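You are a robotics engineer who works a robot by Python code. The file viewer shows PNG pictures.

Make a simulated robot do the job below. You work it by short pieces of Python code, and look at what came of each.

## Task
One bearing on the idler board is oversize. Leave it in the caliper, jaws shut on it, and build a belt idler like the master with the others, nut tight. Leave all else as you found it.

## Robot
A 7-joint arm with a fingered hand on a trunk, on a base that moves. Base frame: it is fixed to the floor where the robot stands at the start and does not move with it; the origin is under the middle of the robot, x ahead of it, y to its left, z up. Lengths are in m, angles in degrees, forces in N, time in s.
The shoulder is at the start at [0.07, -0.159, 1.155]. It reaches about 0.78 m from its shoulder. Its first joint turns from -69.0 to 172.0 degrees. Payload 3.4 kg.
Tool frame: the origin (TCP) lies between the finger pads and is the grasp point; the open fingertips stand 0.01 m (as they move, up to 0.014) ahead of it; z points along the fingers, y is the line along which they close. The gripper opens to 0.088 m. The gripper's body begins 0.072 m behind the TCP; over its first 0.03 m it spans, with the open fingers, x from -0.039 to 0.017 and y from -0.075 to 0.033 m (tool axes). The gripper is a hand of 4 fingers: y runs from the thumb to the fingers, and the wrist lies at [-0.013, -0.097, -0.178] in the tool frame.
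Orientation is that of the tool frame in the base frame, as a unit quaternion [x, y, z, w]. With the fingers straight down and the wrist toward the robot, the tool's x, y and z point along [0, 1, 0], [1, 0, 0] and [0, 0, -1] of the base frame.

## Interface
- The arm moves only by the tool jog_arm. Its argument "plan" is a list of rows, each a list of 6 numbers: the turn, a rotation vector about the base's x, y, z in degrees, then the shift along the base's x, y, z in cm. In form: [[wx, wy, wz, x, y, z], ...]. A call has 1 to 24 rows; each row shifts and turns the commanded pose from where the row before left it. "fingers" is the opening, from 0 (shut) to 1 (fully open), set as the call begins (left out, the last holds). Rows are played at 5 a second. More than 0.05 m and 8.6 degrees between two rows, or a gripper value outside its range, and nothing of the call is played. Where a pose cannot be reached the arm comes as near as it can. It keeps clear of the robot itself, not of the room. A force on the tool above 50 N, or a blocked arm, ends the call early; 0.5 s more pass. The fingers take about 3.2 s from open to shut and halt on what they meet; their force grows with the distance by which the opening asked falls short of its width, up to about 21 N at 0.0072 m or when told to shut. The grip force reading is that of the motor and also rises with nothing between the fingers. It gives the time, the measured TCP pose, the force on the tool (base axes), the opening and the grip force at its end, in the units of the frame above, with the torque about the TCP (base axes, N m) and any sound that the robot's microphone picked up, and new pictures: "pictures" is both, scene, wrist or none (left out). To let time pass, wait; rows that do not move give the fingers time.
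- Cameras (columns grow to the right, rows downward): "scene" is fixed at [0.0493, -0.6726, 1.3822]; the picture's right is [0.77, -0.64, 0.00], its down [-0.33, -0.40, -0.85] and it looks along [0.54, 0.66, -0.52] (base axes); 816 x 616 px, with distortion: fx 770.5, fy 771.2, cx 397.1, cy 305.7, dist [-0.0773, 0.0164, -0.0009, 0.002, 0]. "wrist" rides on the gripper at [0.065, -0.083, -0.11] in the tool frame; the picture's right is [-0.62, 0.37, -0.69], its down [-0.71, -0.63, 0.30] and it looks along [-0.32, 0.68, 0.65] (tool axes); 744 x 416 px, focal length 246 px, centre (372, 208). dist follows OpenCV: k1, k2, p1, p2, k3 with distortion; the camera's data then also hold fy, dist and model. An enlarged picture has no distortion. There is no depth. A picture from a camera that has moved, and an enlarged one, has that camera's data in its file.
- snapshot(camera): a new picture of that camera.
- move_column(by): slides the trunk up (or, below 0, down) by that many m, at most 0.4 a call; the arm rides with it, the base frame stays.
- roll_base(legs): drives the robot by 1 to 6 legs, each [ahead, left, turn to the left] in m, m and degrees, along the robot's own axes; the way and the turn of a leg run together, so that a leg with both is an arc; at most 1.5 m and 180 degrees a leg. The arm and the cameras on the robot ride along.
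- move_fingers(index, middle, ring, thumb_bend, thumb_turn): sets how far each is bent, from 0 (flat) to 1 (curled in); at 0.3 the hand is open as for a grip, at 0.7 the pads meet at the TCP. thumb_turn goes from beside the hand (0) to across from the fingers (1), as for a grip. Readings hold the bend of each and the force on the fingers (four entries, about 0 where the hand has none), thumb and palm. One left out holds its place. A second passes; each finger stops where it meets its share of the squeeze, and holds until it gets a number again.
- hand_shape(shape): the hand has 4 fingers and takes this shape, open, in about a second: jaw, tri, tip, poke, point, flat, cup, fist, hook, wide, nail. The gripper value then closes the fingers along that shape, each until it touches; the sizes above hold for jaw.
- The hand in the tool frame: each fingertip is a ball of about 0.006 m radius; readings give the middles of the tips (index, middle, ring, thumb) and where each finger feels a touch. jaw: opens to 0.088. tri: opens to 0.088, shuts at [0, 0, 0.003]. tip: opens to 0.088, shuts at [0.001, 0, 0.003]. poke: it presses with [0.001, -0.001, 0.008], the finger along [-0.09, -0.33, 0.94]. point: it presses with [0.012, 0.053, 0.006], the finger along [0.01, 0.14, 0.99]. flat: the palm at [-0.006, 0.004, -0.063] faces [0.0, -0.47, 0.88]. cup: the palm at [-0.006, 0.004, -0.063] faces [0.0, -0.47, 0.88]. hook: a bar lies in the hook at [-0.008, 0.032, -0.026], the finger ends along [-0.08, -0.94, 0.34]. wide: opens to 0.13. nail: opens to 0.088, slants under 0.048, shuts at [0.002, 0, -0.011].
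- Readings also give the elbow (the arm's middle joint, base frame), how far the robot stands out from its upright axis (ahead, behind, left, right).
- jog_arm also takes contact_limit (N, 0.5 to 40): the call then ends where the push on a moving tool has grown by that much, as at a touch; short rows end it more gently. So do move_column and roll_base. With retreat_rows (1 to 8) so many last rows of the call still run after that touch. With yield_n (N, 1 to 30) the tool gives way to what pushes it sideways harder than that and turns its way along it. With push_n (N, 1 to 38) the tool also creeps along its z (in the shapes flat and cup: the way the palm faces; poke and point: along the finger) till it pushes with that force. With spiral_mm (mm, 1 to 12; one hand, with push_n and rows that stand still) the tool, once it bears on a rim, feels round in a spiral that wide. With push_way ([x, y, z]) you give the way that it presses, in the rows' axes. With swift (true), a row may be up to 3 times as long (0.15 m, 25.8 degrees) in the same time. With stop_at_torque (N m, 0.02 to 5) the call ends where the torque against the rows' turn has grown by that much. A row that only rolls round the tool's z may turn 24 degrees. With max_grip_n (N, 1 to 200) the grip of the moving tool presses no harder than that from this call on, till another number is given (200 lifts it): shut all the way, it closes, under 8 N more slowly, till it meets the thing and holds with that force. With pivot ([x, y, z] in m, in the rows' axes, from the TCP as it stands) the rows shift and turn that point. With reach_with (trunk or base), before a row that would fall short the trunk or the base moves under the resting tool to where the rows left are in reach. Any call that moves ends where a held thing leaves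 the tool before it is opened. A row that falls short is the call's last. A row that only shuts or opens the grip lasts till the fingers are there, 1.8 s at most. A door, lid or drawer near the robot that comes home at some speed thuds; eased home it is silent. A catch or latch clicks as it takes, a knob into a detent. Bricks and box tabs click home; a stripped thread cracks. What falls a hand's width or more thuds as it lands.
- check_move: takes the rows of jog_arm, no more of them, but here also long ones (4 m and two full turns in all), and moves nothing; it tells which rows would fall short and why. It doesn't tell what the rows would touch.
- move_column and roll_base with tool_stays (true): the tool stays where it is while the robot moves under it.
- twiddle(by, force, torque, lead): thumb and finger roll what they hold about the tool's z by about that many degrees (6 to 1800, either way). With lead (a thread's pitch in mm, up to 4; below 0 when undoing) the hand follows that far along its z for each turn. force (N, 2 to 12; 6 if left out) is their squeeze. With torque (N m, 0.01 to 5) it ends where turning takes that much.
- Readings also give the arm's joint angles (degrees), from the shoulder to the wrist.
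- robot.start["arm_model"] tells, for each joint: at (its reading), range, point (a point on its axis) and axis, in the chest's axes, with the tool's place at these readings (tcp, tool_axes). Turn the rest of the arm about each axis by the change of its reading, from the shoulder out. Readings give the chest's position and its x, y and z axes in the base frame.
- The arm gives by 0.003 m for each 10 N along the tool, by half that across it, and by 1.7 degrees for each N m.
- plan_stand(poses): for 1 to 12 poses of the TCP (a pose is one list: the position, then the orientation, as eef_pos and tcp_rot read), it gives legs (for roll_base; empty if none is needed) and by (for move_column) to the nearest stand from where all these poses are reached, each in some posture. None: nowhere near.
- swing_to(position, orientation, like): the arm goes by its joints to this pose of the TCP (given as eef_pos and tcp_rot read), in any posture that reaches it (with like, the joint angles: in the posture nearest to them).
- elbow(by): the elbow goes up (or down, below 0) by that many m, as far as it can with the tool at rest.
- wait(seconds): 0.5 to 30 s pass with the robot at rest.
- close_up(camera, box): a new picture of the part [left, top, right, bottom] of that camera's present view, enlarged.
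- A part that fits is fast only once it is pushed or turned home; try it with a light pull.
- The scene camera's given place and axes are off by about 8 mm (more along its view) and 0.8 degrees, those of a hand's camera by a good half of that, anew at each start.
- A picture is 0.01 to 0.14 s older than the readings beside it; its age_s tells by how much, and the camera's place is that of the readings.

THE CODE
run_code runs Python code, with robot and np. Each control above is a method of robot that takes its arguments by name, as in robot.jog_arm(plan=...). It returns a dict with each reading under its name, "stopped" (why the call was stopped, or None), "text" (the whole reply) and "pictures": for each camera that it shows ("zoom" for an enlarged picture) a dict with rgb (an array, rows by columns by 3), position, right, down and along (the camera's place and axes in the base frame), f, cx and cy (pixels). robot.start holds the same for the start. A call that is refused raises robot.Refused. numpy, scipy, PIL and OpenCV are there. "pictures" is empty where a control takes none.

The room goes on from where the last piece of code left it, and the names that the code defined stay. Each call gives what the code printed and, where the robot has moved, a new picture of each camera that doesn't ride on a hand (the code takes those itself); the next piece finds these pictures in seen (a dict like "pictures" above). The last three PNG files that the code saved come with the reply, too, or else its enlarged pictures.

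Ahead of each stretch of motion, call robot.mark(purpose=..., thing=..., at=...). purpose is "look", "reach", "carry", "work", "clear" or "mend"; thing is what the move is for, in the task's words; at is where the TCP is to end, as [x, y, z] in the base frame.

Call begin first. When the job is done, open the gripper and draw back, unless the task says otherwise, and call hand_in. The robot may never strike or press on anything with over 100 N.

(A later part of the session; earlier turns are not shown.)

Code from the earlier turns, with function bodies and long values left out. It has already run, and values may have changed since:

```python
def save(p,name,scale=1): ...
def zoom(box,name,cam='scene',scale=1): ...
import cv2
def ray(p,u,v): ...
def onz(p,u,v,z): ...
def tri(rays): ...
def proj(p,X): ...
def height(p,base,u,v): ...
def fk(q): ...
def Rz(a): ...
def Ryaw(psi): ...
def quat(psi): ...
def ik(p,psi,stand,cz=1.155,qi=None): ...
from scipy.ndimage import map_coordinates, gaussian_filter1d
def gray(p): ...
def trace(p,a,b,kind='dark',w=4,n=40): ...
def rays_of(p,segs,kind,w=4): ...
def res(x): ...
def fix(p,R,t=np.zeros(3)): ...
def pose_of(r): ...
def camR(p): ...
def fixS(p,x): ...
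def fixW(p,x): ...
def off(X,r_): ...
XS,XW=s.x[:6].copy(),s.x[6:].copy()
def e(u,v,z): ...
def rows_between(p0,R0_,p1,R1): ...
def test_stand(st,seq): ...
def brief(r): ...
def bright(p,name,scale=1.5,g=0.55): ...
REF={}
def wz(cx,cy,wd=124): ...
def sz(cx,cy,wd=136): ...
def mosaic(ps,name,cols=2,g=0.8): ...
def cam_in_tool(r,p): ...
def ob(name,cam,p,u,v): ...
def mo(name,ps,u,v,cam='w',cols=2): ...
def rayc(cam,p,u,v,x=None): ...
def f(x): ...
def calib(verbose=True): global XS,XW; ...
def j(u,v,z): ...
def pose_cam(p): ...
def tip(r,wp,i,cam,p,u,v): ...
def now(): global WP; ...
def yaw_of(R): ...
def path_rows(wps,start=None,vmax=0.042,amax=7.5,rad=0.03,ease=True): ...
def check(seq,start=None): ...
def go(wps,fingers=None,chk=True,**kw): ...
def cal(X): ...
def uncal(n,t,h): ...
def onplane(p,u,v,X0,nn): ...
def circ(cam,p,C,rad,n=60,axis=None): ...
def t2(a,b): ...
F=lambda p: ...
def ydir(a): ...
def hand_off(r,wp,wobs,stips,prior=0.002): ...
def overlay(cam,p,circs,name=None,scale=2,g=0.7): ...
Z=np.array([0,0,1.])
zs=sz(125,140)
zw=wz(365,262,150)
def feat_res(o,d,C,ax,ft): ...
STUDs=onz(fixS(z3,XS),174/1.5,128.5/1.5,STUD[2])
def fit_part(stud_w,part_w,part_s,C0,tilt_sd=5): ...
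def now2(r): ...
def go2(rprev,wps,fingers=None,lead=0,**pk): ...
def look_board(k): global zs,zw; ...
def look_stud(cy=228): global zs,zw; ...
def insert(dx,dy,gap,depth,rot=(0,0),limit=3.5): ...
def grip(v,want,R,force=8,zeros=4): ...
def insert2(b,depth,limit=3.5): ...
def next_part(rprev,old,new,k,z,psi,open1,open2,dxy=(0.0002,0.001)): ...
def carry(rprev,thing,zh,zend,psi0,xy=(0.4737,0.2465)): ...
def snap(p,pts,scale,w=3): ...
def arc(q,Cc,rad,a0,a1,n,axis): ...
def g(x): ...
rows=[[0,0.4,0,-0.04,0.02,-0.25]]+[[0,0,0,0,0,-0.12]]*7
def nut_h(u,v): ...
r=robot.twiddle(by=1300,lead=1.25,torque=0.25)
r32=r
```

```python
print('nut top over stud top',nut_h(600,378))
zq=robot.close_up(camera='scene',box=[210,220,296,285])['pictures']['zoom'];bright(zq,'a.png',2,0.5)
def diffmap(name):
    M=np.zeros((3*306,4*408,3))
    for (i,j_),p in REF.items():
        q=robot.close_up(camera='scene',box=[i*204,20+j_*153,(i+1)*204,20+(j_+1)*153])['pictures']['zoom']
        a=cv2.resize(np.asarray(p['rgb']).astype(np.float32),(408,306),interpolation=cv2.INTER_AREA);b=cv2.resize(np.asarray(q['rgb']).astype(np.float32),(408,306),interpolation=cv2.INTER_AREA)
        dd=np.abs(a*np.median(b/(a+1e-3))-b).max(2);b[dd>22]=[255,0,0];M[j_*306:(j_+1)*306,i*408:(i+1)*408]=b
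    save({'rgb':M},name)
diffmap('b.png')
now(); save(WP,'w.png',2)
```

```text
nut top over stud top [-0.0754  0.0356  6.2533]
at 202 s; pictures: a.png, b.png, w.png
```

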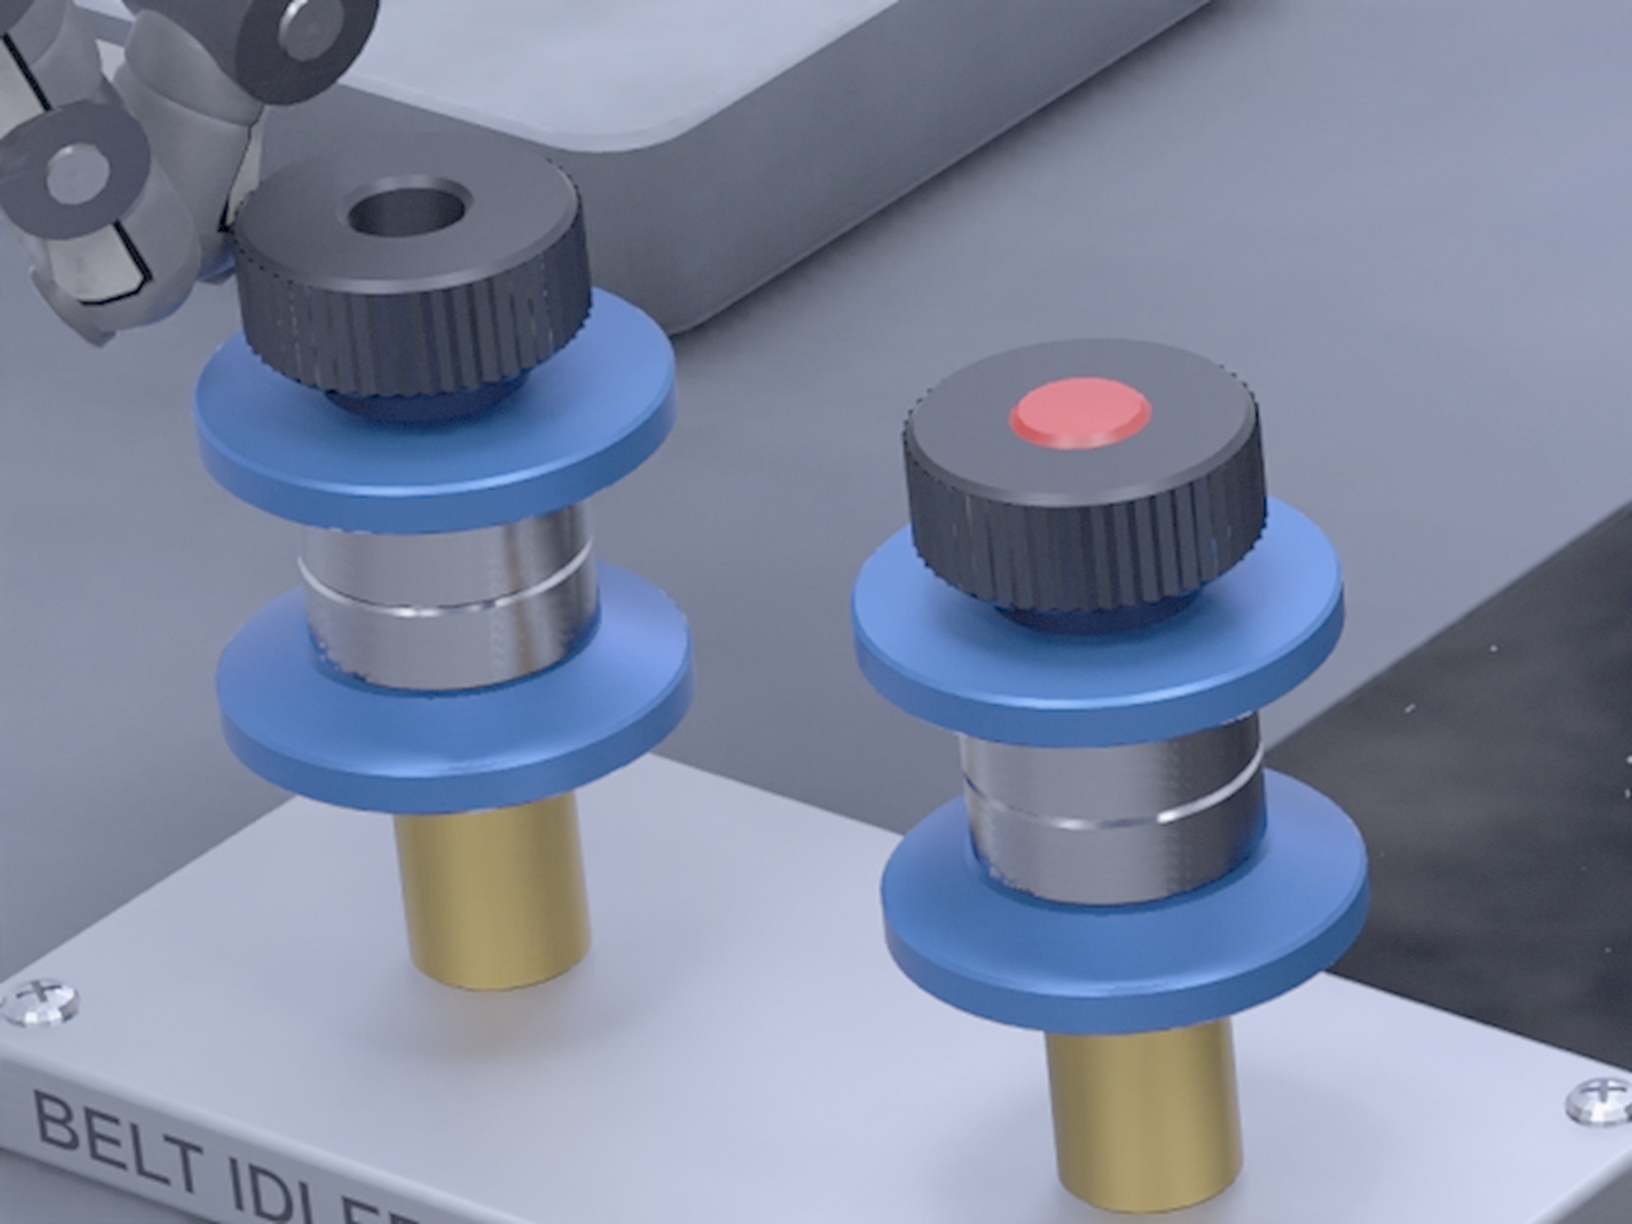

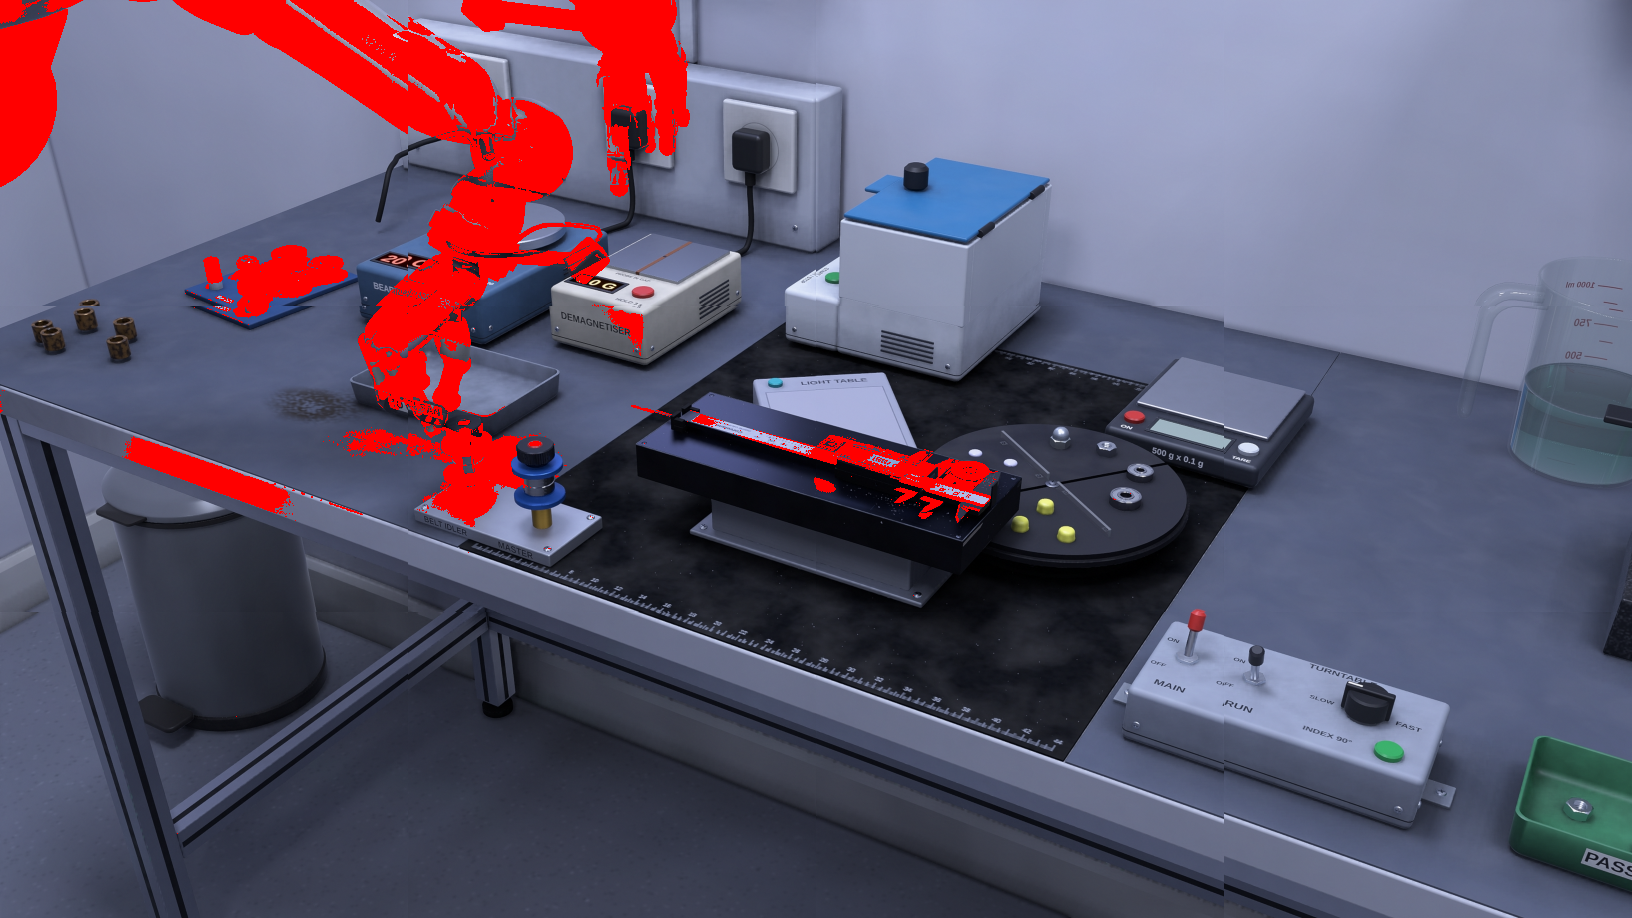

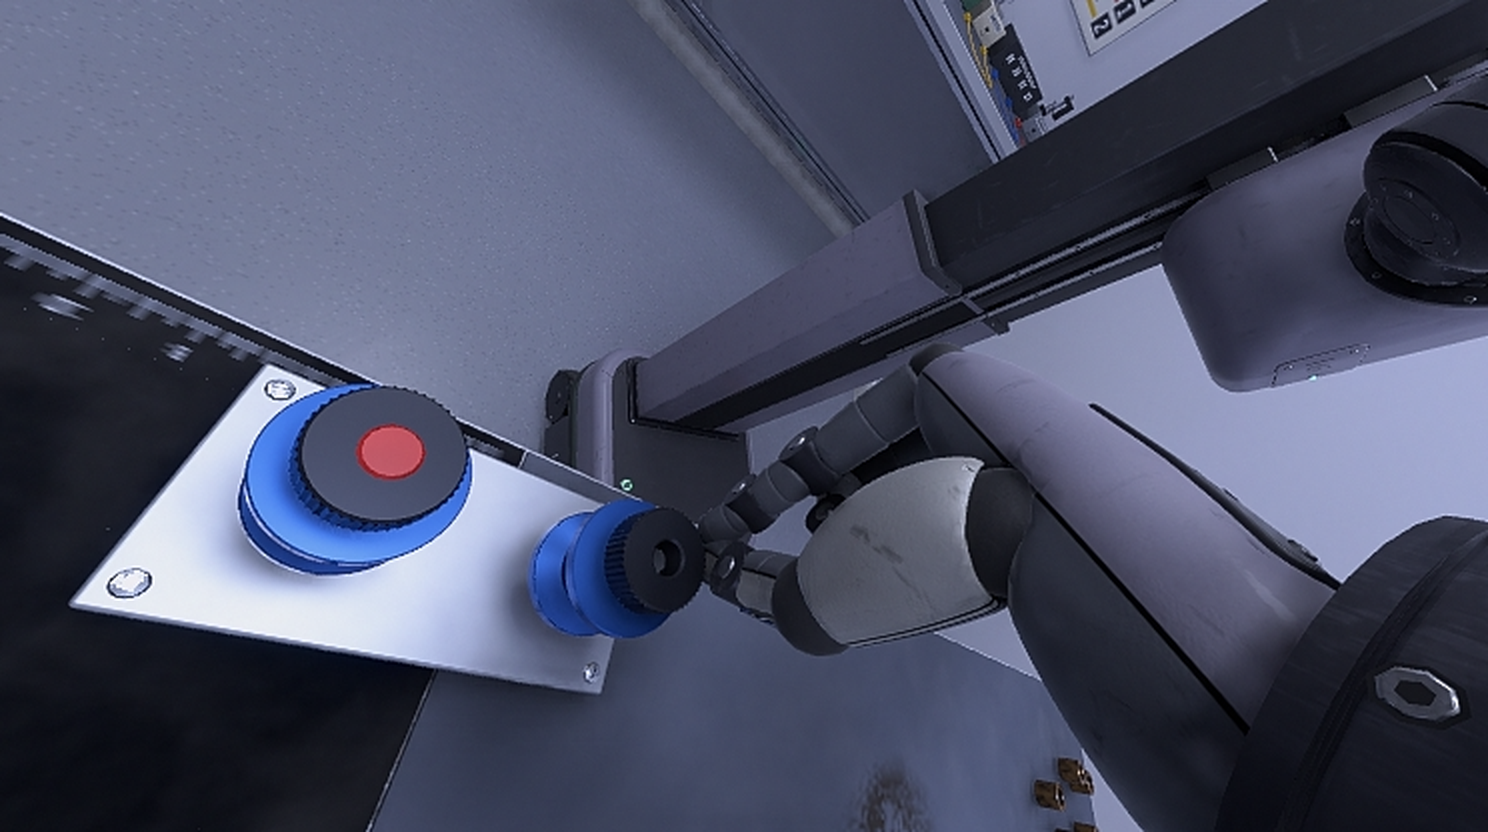

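```python
def yaw_of(R):
    a=np.degrees(np.arctan2(R[1,1],R[0,1])); return a-360 if a>100 else a
p,R=now2(r32); print(p,yaw_of(R))
GN=np.array([0.4732,0.2468,0.8745])
print(check([([p[0],p[1],0.905],-178),([GN[0],GN[1],0.905],-112),(GN,-112),(GN,-160),(GN,-200),(GN,-212)]))
robot.mark(purpose='mend',thing='nut',at=GN.tolist())
r=go2(r32,[([p[0]-0.001,p[1]+0.001,0.895],yaw_of(R)),([0.455,0.258,0.908],-174)],vmax=0.03,rad=0.008)
r=robot.hand_shape(shape='tri'); brief(r)
r=go2(r,[([GN[0],GN[1],0.908],-116),([GN[0],GN[1],0.893],-112)],fingers=0.44,vmax=0.04,rad=0.015); r33=r; w33=WP
print(r['text'])
look_stud(cy=232)
```

```text
[0.45   0.2601 0.8746] -179.3194042898688
every row is in reach
fingertips at the last pose, as now bent (base frame): [[0.474, 0.242, 0.873], [0.478, 0.253, 0.921], [0.486, 0.263, 0.928], [0.483, 0.243, 0.873]]
stopped: None
  clock 203.0
  eef_pos [0.4557, 0.2576, 0.9077]
  tcp_rot [0.743, -0.669, 0.001, -0.002]
  wrist_force [-0.3, 0.7, -0.3]
  moment [0.0, -0.02, -0.02]
  finger_gap 0.0
  grasp_force 3.0
  finger forces [0.1, 0.0, 0.0, 0.0, 0.1, 0.1]
  fingertips [[0.0015, 0.0026, 0.0027], [-0.0083, -0.0024, -0.0402], [-0.0211, -0.0056, -0.0474], [-0.0017, -0.0061, 0.0035]]
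  joint angles [106.9, 25.5, -63.4, 77.5, 34.0, -83.9, 130.6]
  robot x, y, heading [-0.0598, 0.5086, 40.2]
  chest position [-0.0592, 0.5081, 1.1552]
4 rows; [0.4553 0.258  0.9081] yaw -173.98 z axis [ 0.0029  0.0021 -1.    ] err mm [ 0.3 -0.   0.1]
stopped: None
  clock 203.9
  eef_pos [0.4556, 0.2577, 0.9076]
  tcp_rot [0.742, -0.67, 0.001, -0.002]
  wrist_force [0.0, 0.0, 0.0]
  moment [0.05, -0.02, -0.01]
  finger_gap 0.079
  grasp_force 0.1
  finger forces [0.0, 0.0, 0.0, 0.0, 0.0, 0.1]
  fingertips [[0.0048, 0.0457, 0.0029], [-0.0085, 0.0463, 0.0037], [-0.0211, -0.0056, -0.0474], [0.0011, -0.048, 0.0019]]
  joint angles [106.9, 25.5, -63.4, 77.5, 34.0, -84.0, 130.7]
  robot x, y, heading [-0.0598, 0.5086, 40.2]
  chest position [-0.0592, 0.5081, 1.1552]
stopped: None
  clock 207.5
  eef_pos [0.4736, 0.247, 0.8921]
  tcp_rot [0.982, -0.189, -0.002, 0.001]
  wrist_force [0.3, 0.0, 0.0]
  moment [-0.02, 0.01, 0.0]
  finger_gap 0.0379
  grasp_force 0.0
  finger forces [0.0, 0.0, 0.0, 0.1, 0.0, 0.0]
  fingertips [[0.0075, 0.0248, 0.0045], [-0.0076, 0.0254, 0.0025], [-0.0211, -0.0056, -0.0474], [0.0004, -0.0259, 0.0028]]
  joint angles [111.7, 13.4, -58.1, 97.7, 20.1, -40.1, 89.3]
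  robot x, y, heading [-0.0598, 0.5086, 40.2]
  chest position [-0.0592, 0.5083, 1.1552]
11 rows; [0.4727 0.2469 0.8925] yaw -111.87 z axis [-0.0051 -0.0006 -1.    ] err mm [-0.5  0.1 -0.5]
clock: 207.5
eef_pos: [0.4736, 0.247, 0.8921]
tcp_rot: [0.982, -0.189, -0.002, 0.001]
wrist_force: [0.3, 0.0, 0.0]
moment: [-0.02, 0.01, 0.0]
finger_gap: 0.0379
grasp_force: 0.0
shape: tri
bend: [0.52, 0.52, 0.95, 0.53, 1.0]
finger forces: [0.0, 0.0, 0.0, 0.1, 0.0, 0.0]
fingertips: [[0.0075, 0.0248, 0.0045], [-0.0076, 0.0254, 0.0025], [-0.0211, -0.0056, -0.0474], [0.0004, -0.0259, 0.0028]]
joint angles: [111.7, 13.4, -58.1, 97.7, 20.1, -40.1, 89.3]
elbow: [0.3455, 0.5287, 1.2386]
joints allow a turn about the tool's z of: [120.0, -360.0]
trunk travel left (down, up): [-0.778, 0.062]
robot x, y, heading: [-0.0598, 0.5086, 40.2]
stands out: [0.395, 0.248, 0.255, 0.58]
chest position: [-0.0592, 0.5083, 1.1552]
chest axes: [[0.7643, 0.6448, -0.0006], [-0.6448, 0.7643, 0.0016], [0.0015, -0.0009, 1.0]]
at 207 s; pictures: scene, a.png, b.png
```

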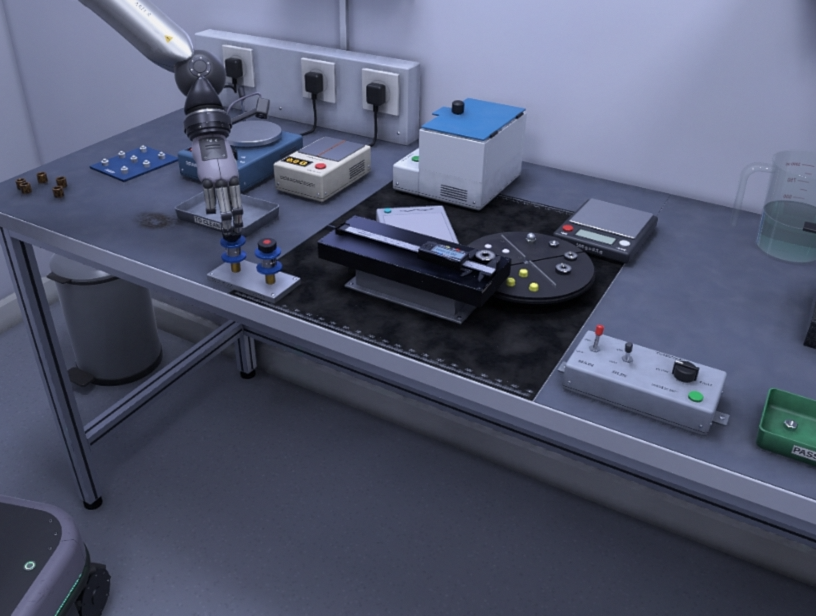

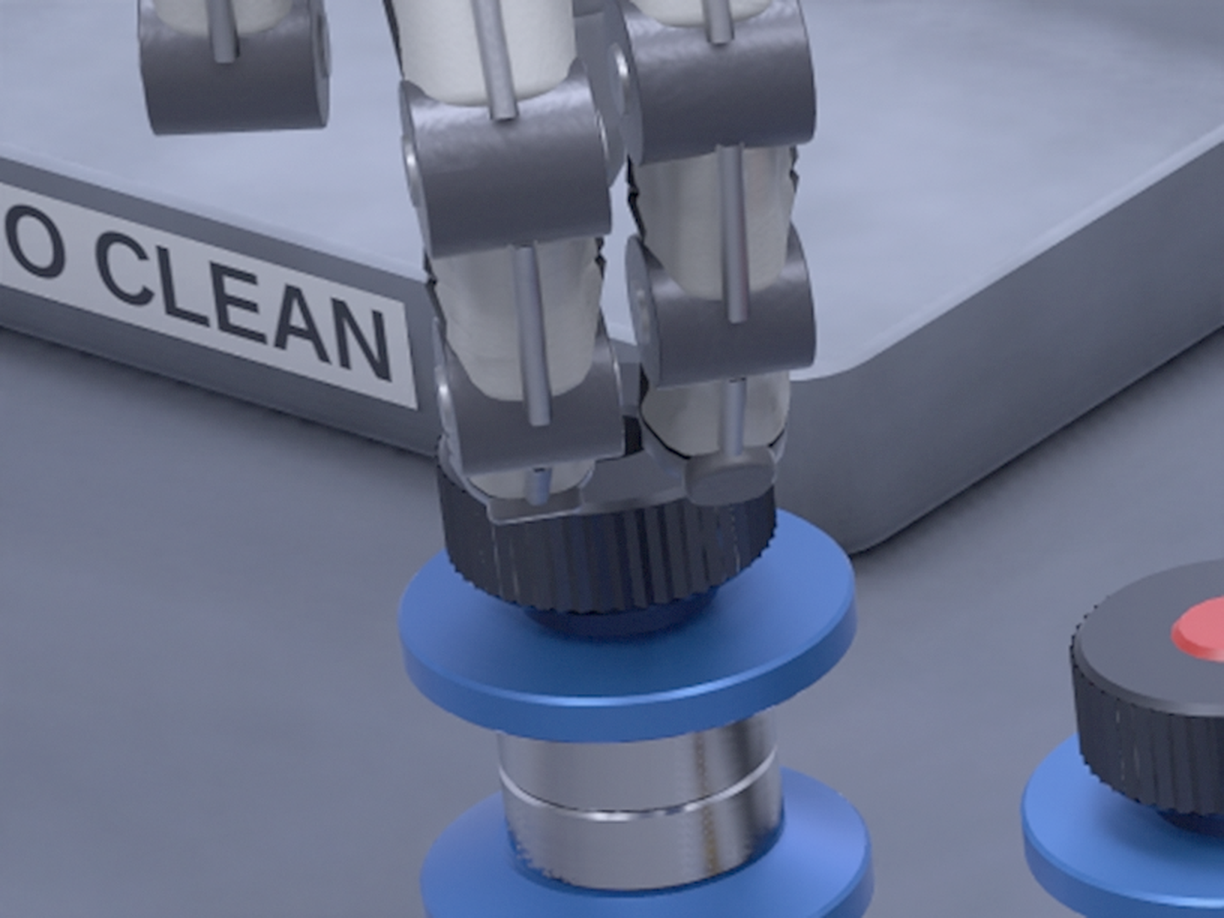

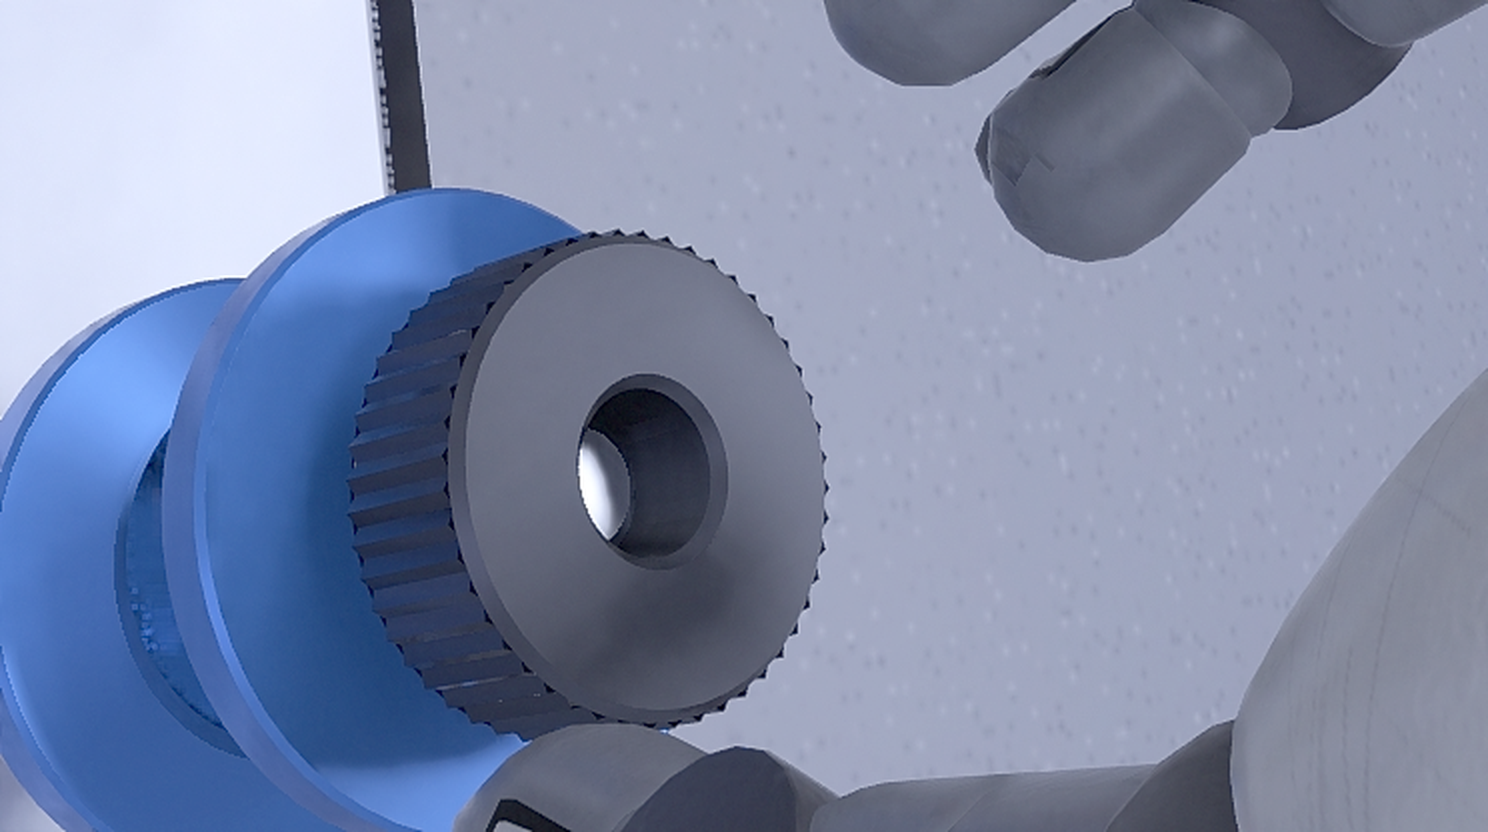

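```python
NT=STUDs+0.00625*Z
d=hand_off(r33,w33,[(NT,zw,654/2,471/2)],[(0,zs,714/1.5,412/1.5),(1,zs,525/1.5,432/1.5)],prior=0.0015)
P,R=pose_cam(w33);v=R.T@(NT-d-P)*1000;print('top in tool',v)
sh=R@(v-np.array([0.2,-0.7,-1.3]))/10;print(sh)
r=robot.jog_arm(plan=[[0,0,0]+[float(x) for x in sh*k] for k in (0.4,0.4,0.2)],contact_limit=4); brief(r)
r=robot.jog_arm(plan=[[0]*6],fingers=0,max_grip_n=18); print(r['text']); r34=r
now(); w34=WP
look_stud(cy=235); zw34=zw; zs34=zs
```

```text
offset mm [ 0.5  -0.54  1.31] res [ 0.3 -0.4  0.9  0.2 -0.2 -0.   0.4 -0.8 -1.1 -0.1  0.4  0.6]
top in tool [-0.1347 -0.292  16.6171]
[-0.0569 -0.0254 -1.7914]
stopped: None
  clock 208.7
  eef_pos [0.4721, 0.2457, 0.874]
  tcp_rot [0.982, -0.189, -0.001, 0.001]
  wrist_force [0.1, 0.3, -0.3]
  moment [0.0, -0.02, 0.0]
  finger_gap 0.0379
  grasp_force 0.1
  finger forces [0.0, 0.0, 0.0, 0.0, 0.1, 0.1]
  fingertips [[0.0075, 0.0248, 0.0045], [-0.0076, 0.0254, 0.0025], [-0.0211, -0.0056, -0.0474], [0.0004, -0.0259, 0.0028]]
  joint angles [109.3, 14.5, -56.4, 96.6, 20.9, -38.8, 90.3]
  robot x, y, heading [-0.0598, 0.5086, 40.2]
  chest position [-0.0592, 0.5083, 1.1552]
clock: 211.3
eef_pos: [0.4723, 0.2458, 0.8739]
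tcp_rot: [0.982, -0.188, -0.001, 0.0]
wrist_force: [2.9, 0.7, -0.4]
mean force: [0.33, 0.35, 0.13]
moment: [-0.03, 0.0, 0.01]
finger_gap: 0.0163
grasp_force: 18.1
shape: tri
bend: [0.63, 0.64, 1.0, 0.6, 1.0]
finger forces: [9.9, 6.9, 0.1, 0.1, 17.2, 0.1]
fingertips: [[0.007, 0.0128, 0.0045], [-0.0077, 0.0129, 0.003], [-0.0211, -0.0041, -0.0547], [0.0001, -0.0172, 0.0017]]
touch: [[0.0066, 0.0102, 0.0035], [-0.0057, 0.0097, 0.0025], -, [-0.0006, -0.0135, 0.0018]]
joint angles: [109.5, 14.4, -56.4, 96.9, 20.9, -38.6, 90.2]
elbow: [0.3531, 0.5276, 1.2315]
joints allow a turn about the tool's z of: [120.0, -360.0]
trunk travel left (down, up): [-0.778, 0.062]
robot x, y, heading: [-0.0598, 0.5086, 40.2]
stands out: [0.396, 0.248, 0.255, 0.578]
chest position: [-0.0579, 0.5088, 1.1561]
chest axes: [[0.7643, 0.6449, -0.0012], [-0.6449, 0.7643, 0.0021], [0.0023, -0.0009, 1.0]]
at 211 s; pictures: scene, a.png, b.png
```

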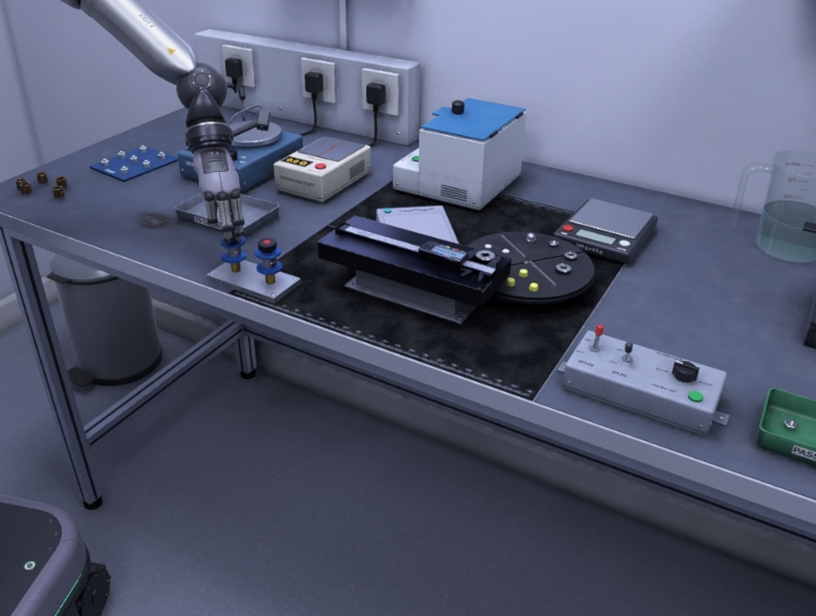

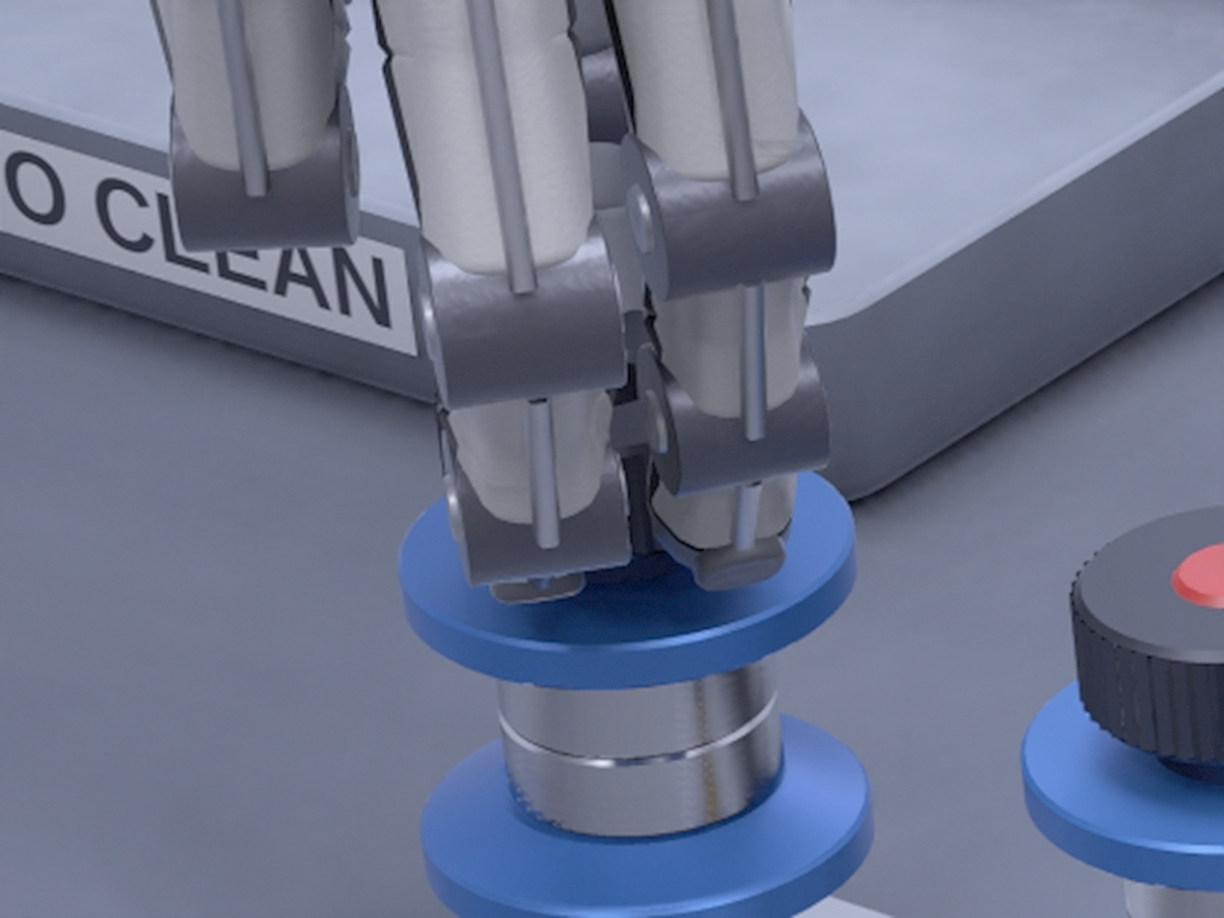

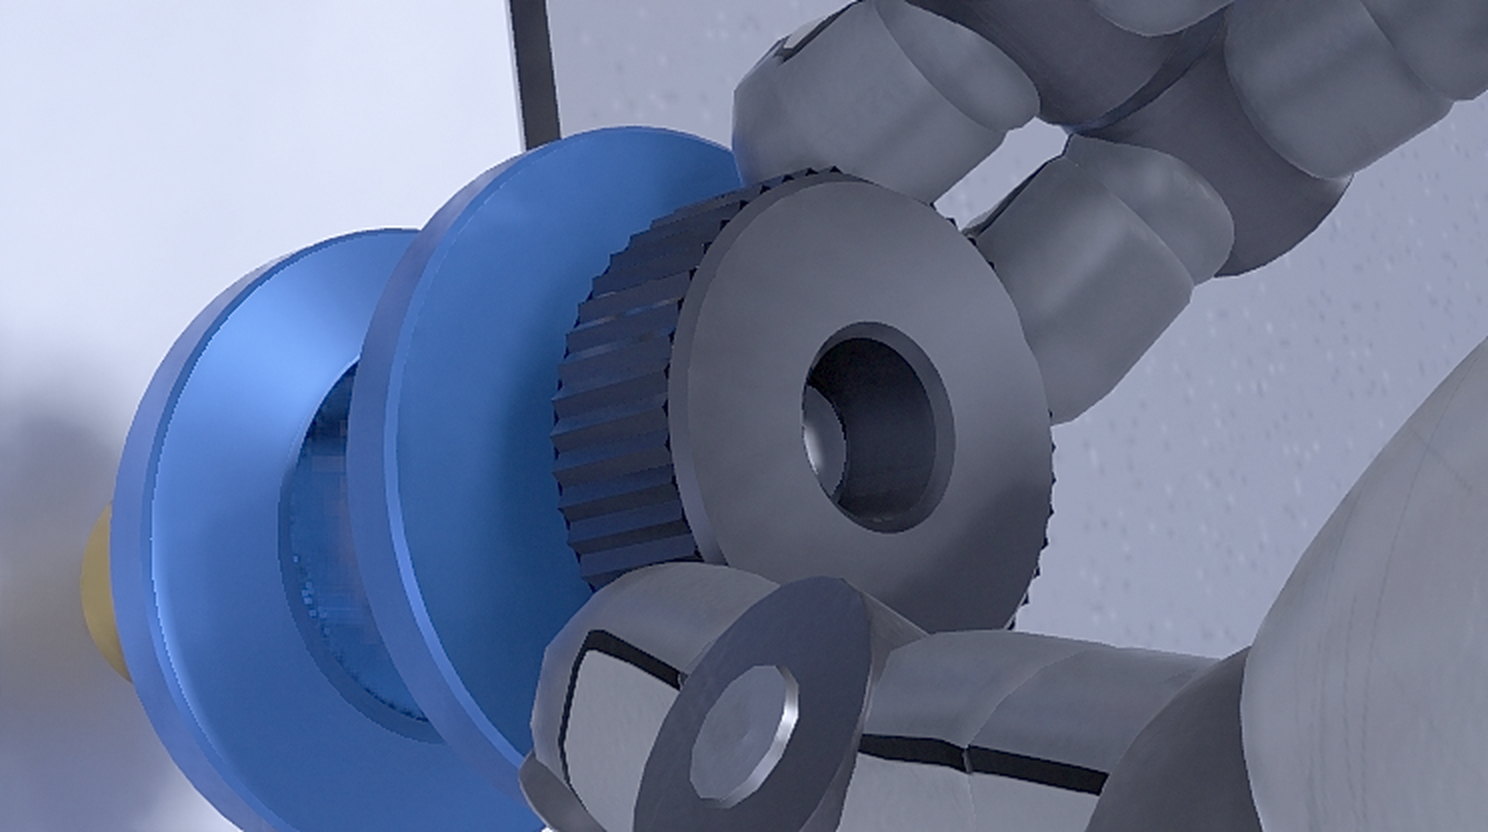

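```python
P,R=pose_cam(w34);o,dd=rayc('w',zw,879/2,426/2);ot,dt=R.T@(o-P),R.T@dd;nt_=ot+dt*(-0.0015-ot[2])/dt[2];print('nut in tool',nt_*1000)
PIV=np.array([nt_[0]*0.6,nt_[1],0])
robot.mark(purpose='work',thing='nut',at=[0.4725,0.2465,0.874])
rows=[[0,0,-4,0,0,-0.0014]]*24
r=robot.jog_arm(plan=rows,pivot=(R@PIV).tolist(),stop_at_torque=0.18); print(r['text']); r35=r
print(yaw_of(now2(r)[1]))
look_stud(cy=235); zw35=zw; zs35=zs; w35=WP
```

```text
nut in tool [-0.1327 -0.9599 -1.5   ]
clock: 213.3
eef_pos: [0.4733, 0.2452, 0.8742]
tcp_rot: [0.934, -0.358, -0.002, 0.003]
wrist_force: [2.0, 0.1, 0.2]
moment: [-0.02, 0.02, 0.22]
finger_gap: 0.0156
grasp_force: 17.8
shape: tri
bend: [0.65, 0.63, 1.0, 0.6, 1.0]
finger forces: [10.6, 7.3, 0.0, 0.0, 18.0, 0.0]
fingertips: [[0.0077, 0.0117, 0.0034], [-0.007, 0.0137, 0.0025], [-0.0211, -0.0041, -0.0547], [-0.0028, -0.0178, 0.0019]]
touch: [[0.0065, 0.0095, 0.0035], [-0.0049, 0.0113, 0.0027], -, [-0.0032, -0.0137, 0.002]]
joint angles: [105.1, 18.3, -58.4, 86.4, 24.9, -56.5, 103.8]
elbow: [0.3583, 0.5111, 1.2093]
joints allow a turn about the tool's z of: [90.0, -360.0]
trunk travel left (down, up): [-0.778, 0.062]
robot x, y, heading: [-0.0598, 0.5086, 40.2]
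stands out: [0.401, 0.248, 0.255, 0.617]
chest position: [-0.058, 0.5085, 1.1561]
chest axes: [[0.7643, 0.6449, -0.001], [-0.6449, 0.7643, 0.0023], [0.0023, -0.0012, 1.0]]
stopped in row 6: the torque grew by the amount asked; the commanded pose is now the measured one
-132.05265755842254
at 213 s; pictures: scene, a.png, b.png
```

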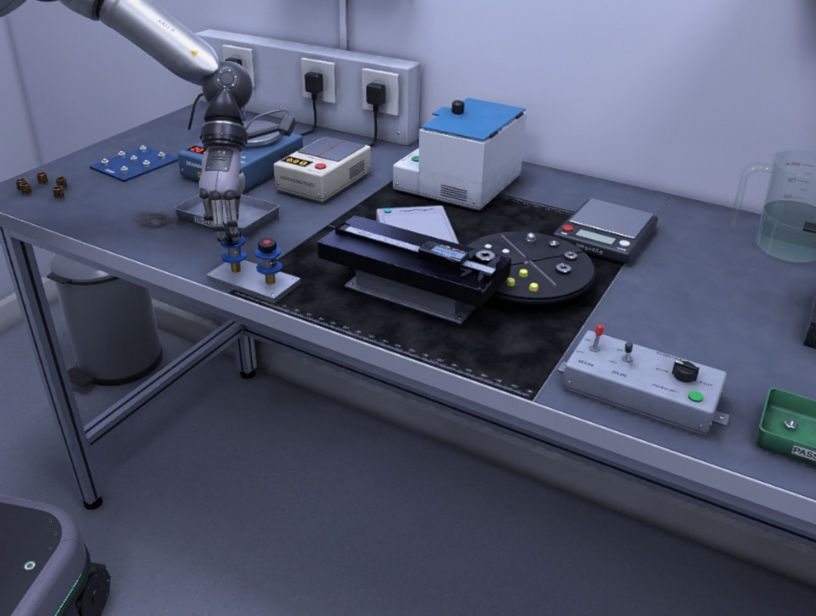

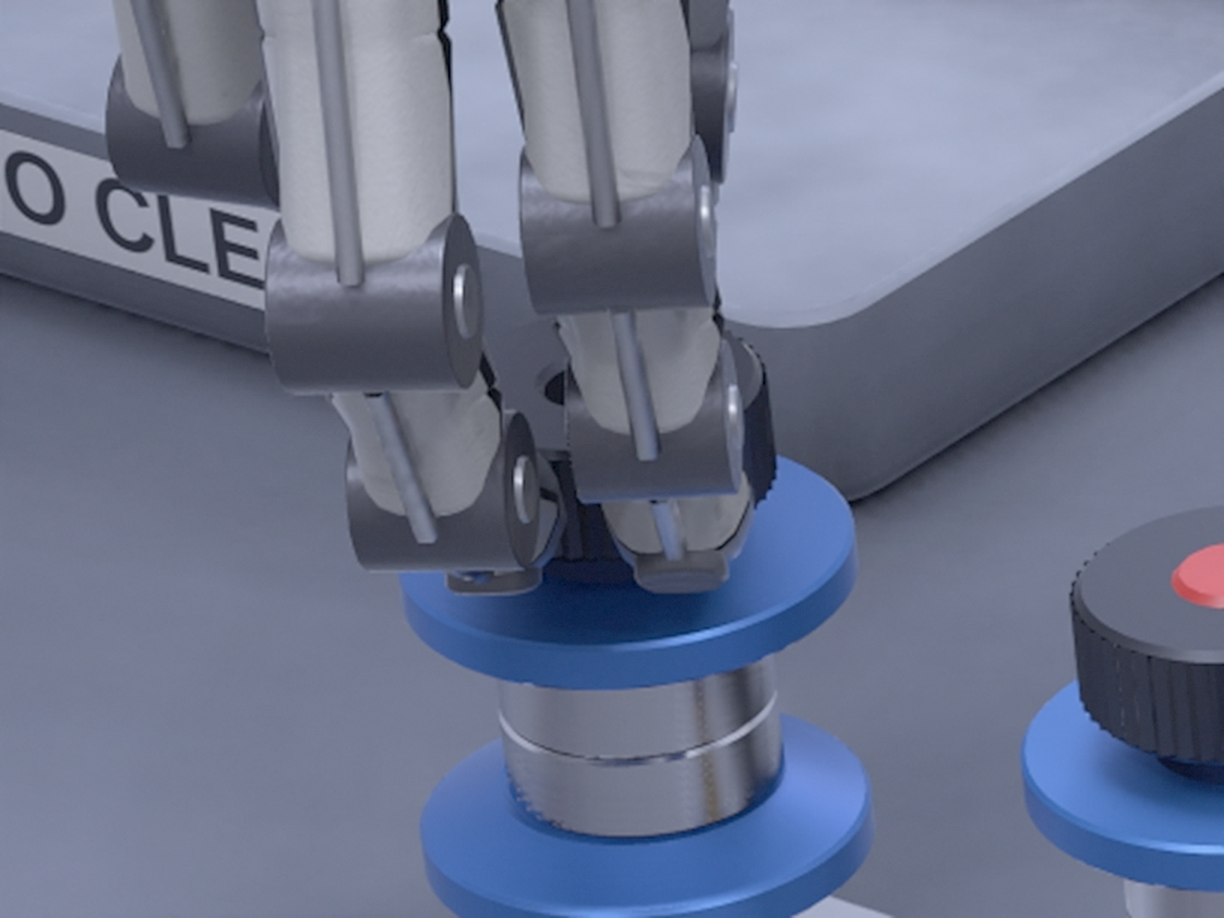

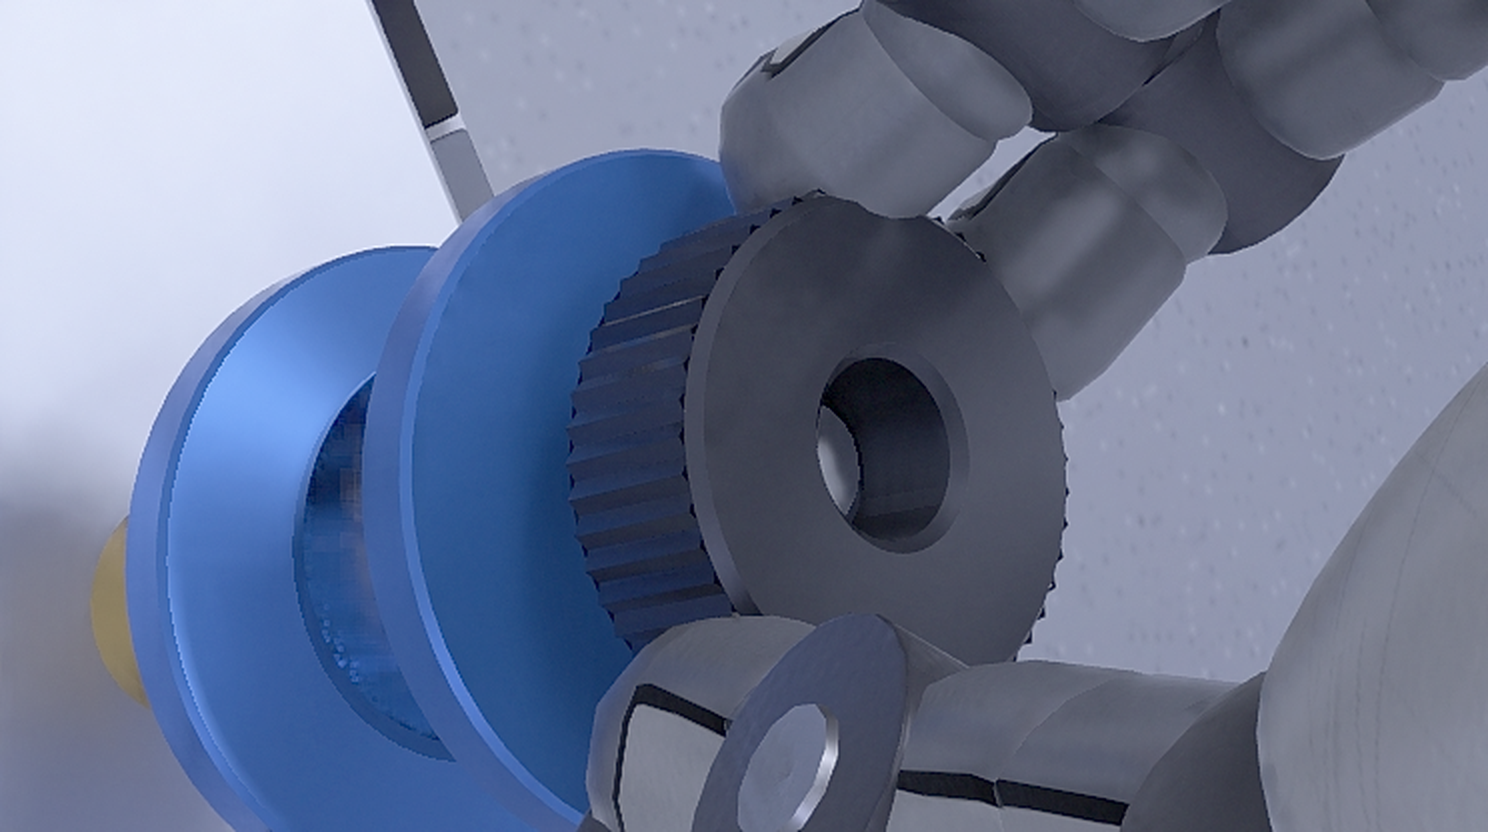

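```python
def knurl(p,u,v,name):
    q=fixW(p,XW);o,dd=ray(q,u/2,v/2);P,R=pose_cam(p)
    Cn=o+dd*((P[2]+0.0015-o[2])/dd[2])
    az=np.degrees(np.arctan2(o[1]-Cn[1],o[0]-Cn[0]))
    a=np.arange(-80,100,0.125);hs=np.arange(1,-11,-0.05)
    A_,H_=np.meshgrid(np.radians(a),hs)
    X=Cn+np.stack([0.0123*np.cos(A_),0.0123*np.sin(A_),H_/1000],-1)
    uv=proj(q,X.reshape(-1,3))-0.5
    im=np.stack([map_coordinates(np.asarray(p['rgb'])[...,c].astype(float),[uv[:,1],uv[:,0]],order=1) for c in range(3)],-1).reshape(len(hs),len(a),3)
    m=np.abs(a-az)<32;prof=np.log(im[50:190].mean((0,2))+5)[m];prof-=gaussian_filter1d(prof,60)
    best=max(range(36,64),key=lambda n:abs((prof*np.hanning(m.sum())*np.exp(-1j*n*np.radians(a[m]))).sum()))
    ph=-np.degrees(np.angle((prof*np.hanning(m.sum())*np.exp(-1j*48*np.radians(a[m]))).sum()))/48
    print(name,'az',round(az,1),'teeth',best,'phase',round(ph%7.5,2));return {'rgb':im}
mosaic([knurl(zw34,879,426,'before'),knurl(zw35,893,447,'after')],'a.png',cols=1,g=0.5)
```

```text
before az 26.5 teeth 48 phase 4.09
after az 6.0 teeth 46 phase 0.81
at 213 s; pictures: a.png
```

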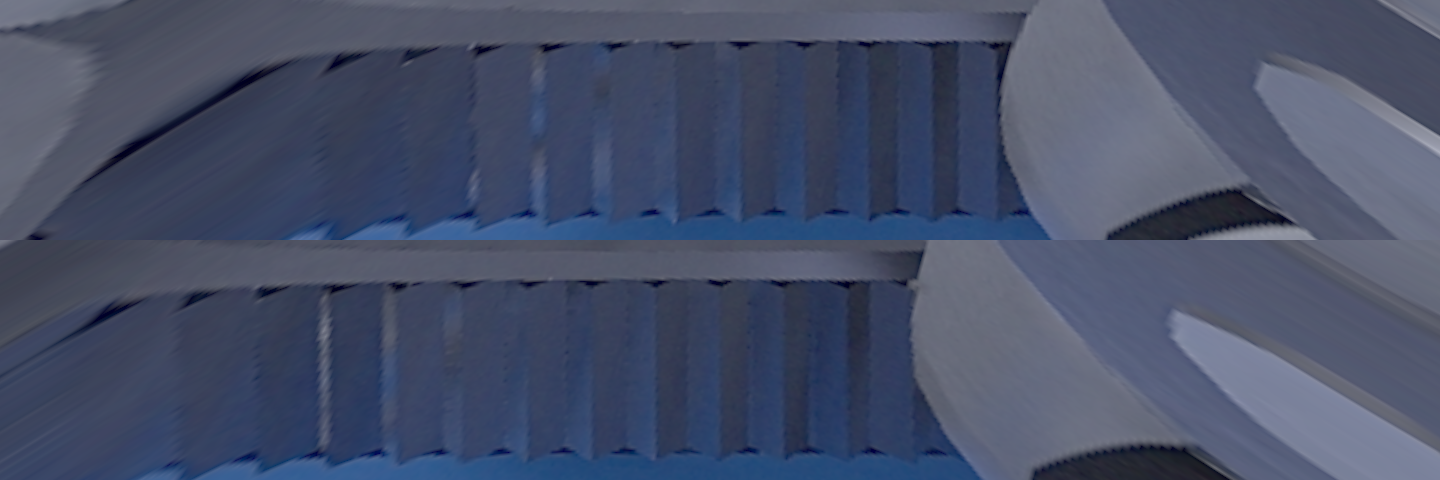

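```python
P,R=pose_cam(w35)
r=robot.jog_arm(plan=[[0,0,-2,0,0,0]]*9,pivot=(R@np.array([-0.001,-0.0018,0])).tolist(),stop_at_torque=0.09,max_grip_n=22); print(r['text']); r36=r
print(yaw_of(now2(r)[1]))
look_stud(cy=235); zw36=zw; zs36=zs; w36=WP
```

```text
clock: 216.5
eef_pos: [0.4658, 0.2415, 0.8755]
tcp_rot: [0.864, -0.504, -0.004, 0.005]
wrist_force: [-10.2, -6.6, 1.2]
moment: [-0.03, 0.04, 0.02]
finger_gap: 0.003
grasp_force: 21.4
shape: tri
bend: [0.7, 0.7, 1.0, 0.72, 0.96]
finger forces: [0.0, 10.1, 0.1, 0.1, 0.1, 0.1]
fingertips: [[0.0042, 0.0058, 0.0027], [-0.0057, 0.0062, 0.0027], [-0.0211, -0.0041, -0.0547], [0.0113, 0.0037, -0.003]]
touch: [-, [-0.0048, 0.0049, 0.0031], -, -]
joint angles: [102.7, 23.7, -59.3, 77.9, 28.2, -70.6, 116.3]
elbow: [0.3715, 0.4853, 1.1951]
joints allow a turn about the tool's z of: [80.0, -360.0]
trunk travel left (down, up): [-0.778, 0.062]
robot x, y, heading: [-0.0599, 0.5086, 40.2]
stands out: [0.392, 0.248, 0.255, 0.649]
chest position: [-0.0603, 0.5075, 1.1554]
chest axes: [[0.7643, 0.6448, 0.0018], [-0.6448, 0.7643, 0.0015], [-0.0004, -0.0023, 1.0]]
-150.6555211018161
at 216 s; pictures: scene, a.png, b.png
```

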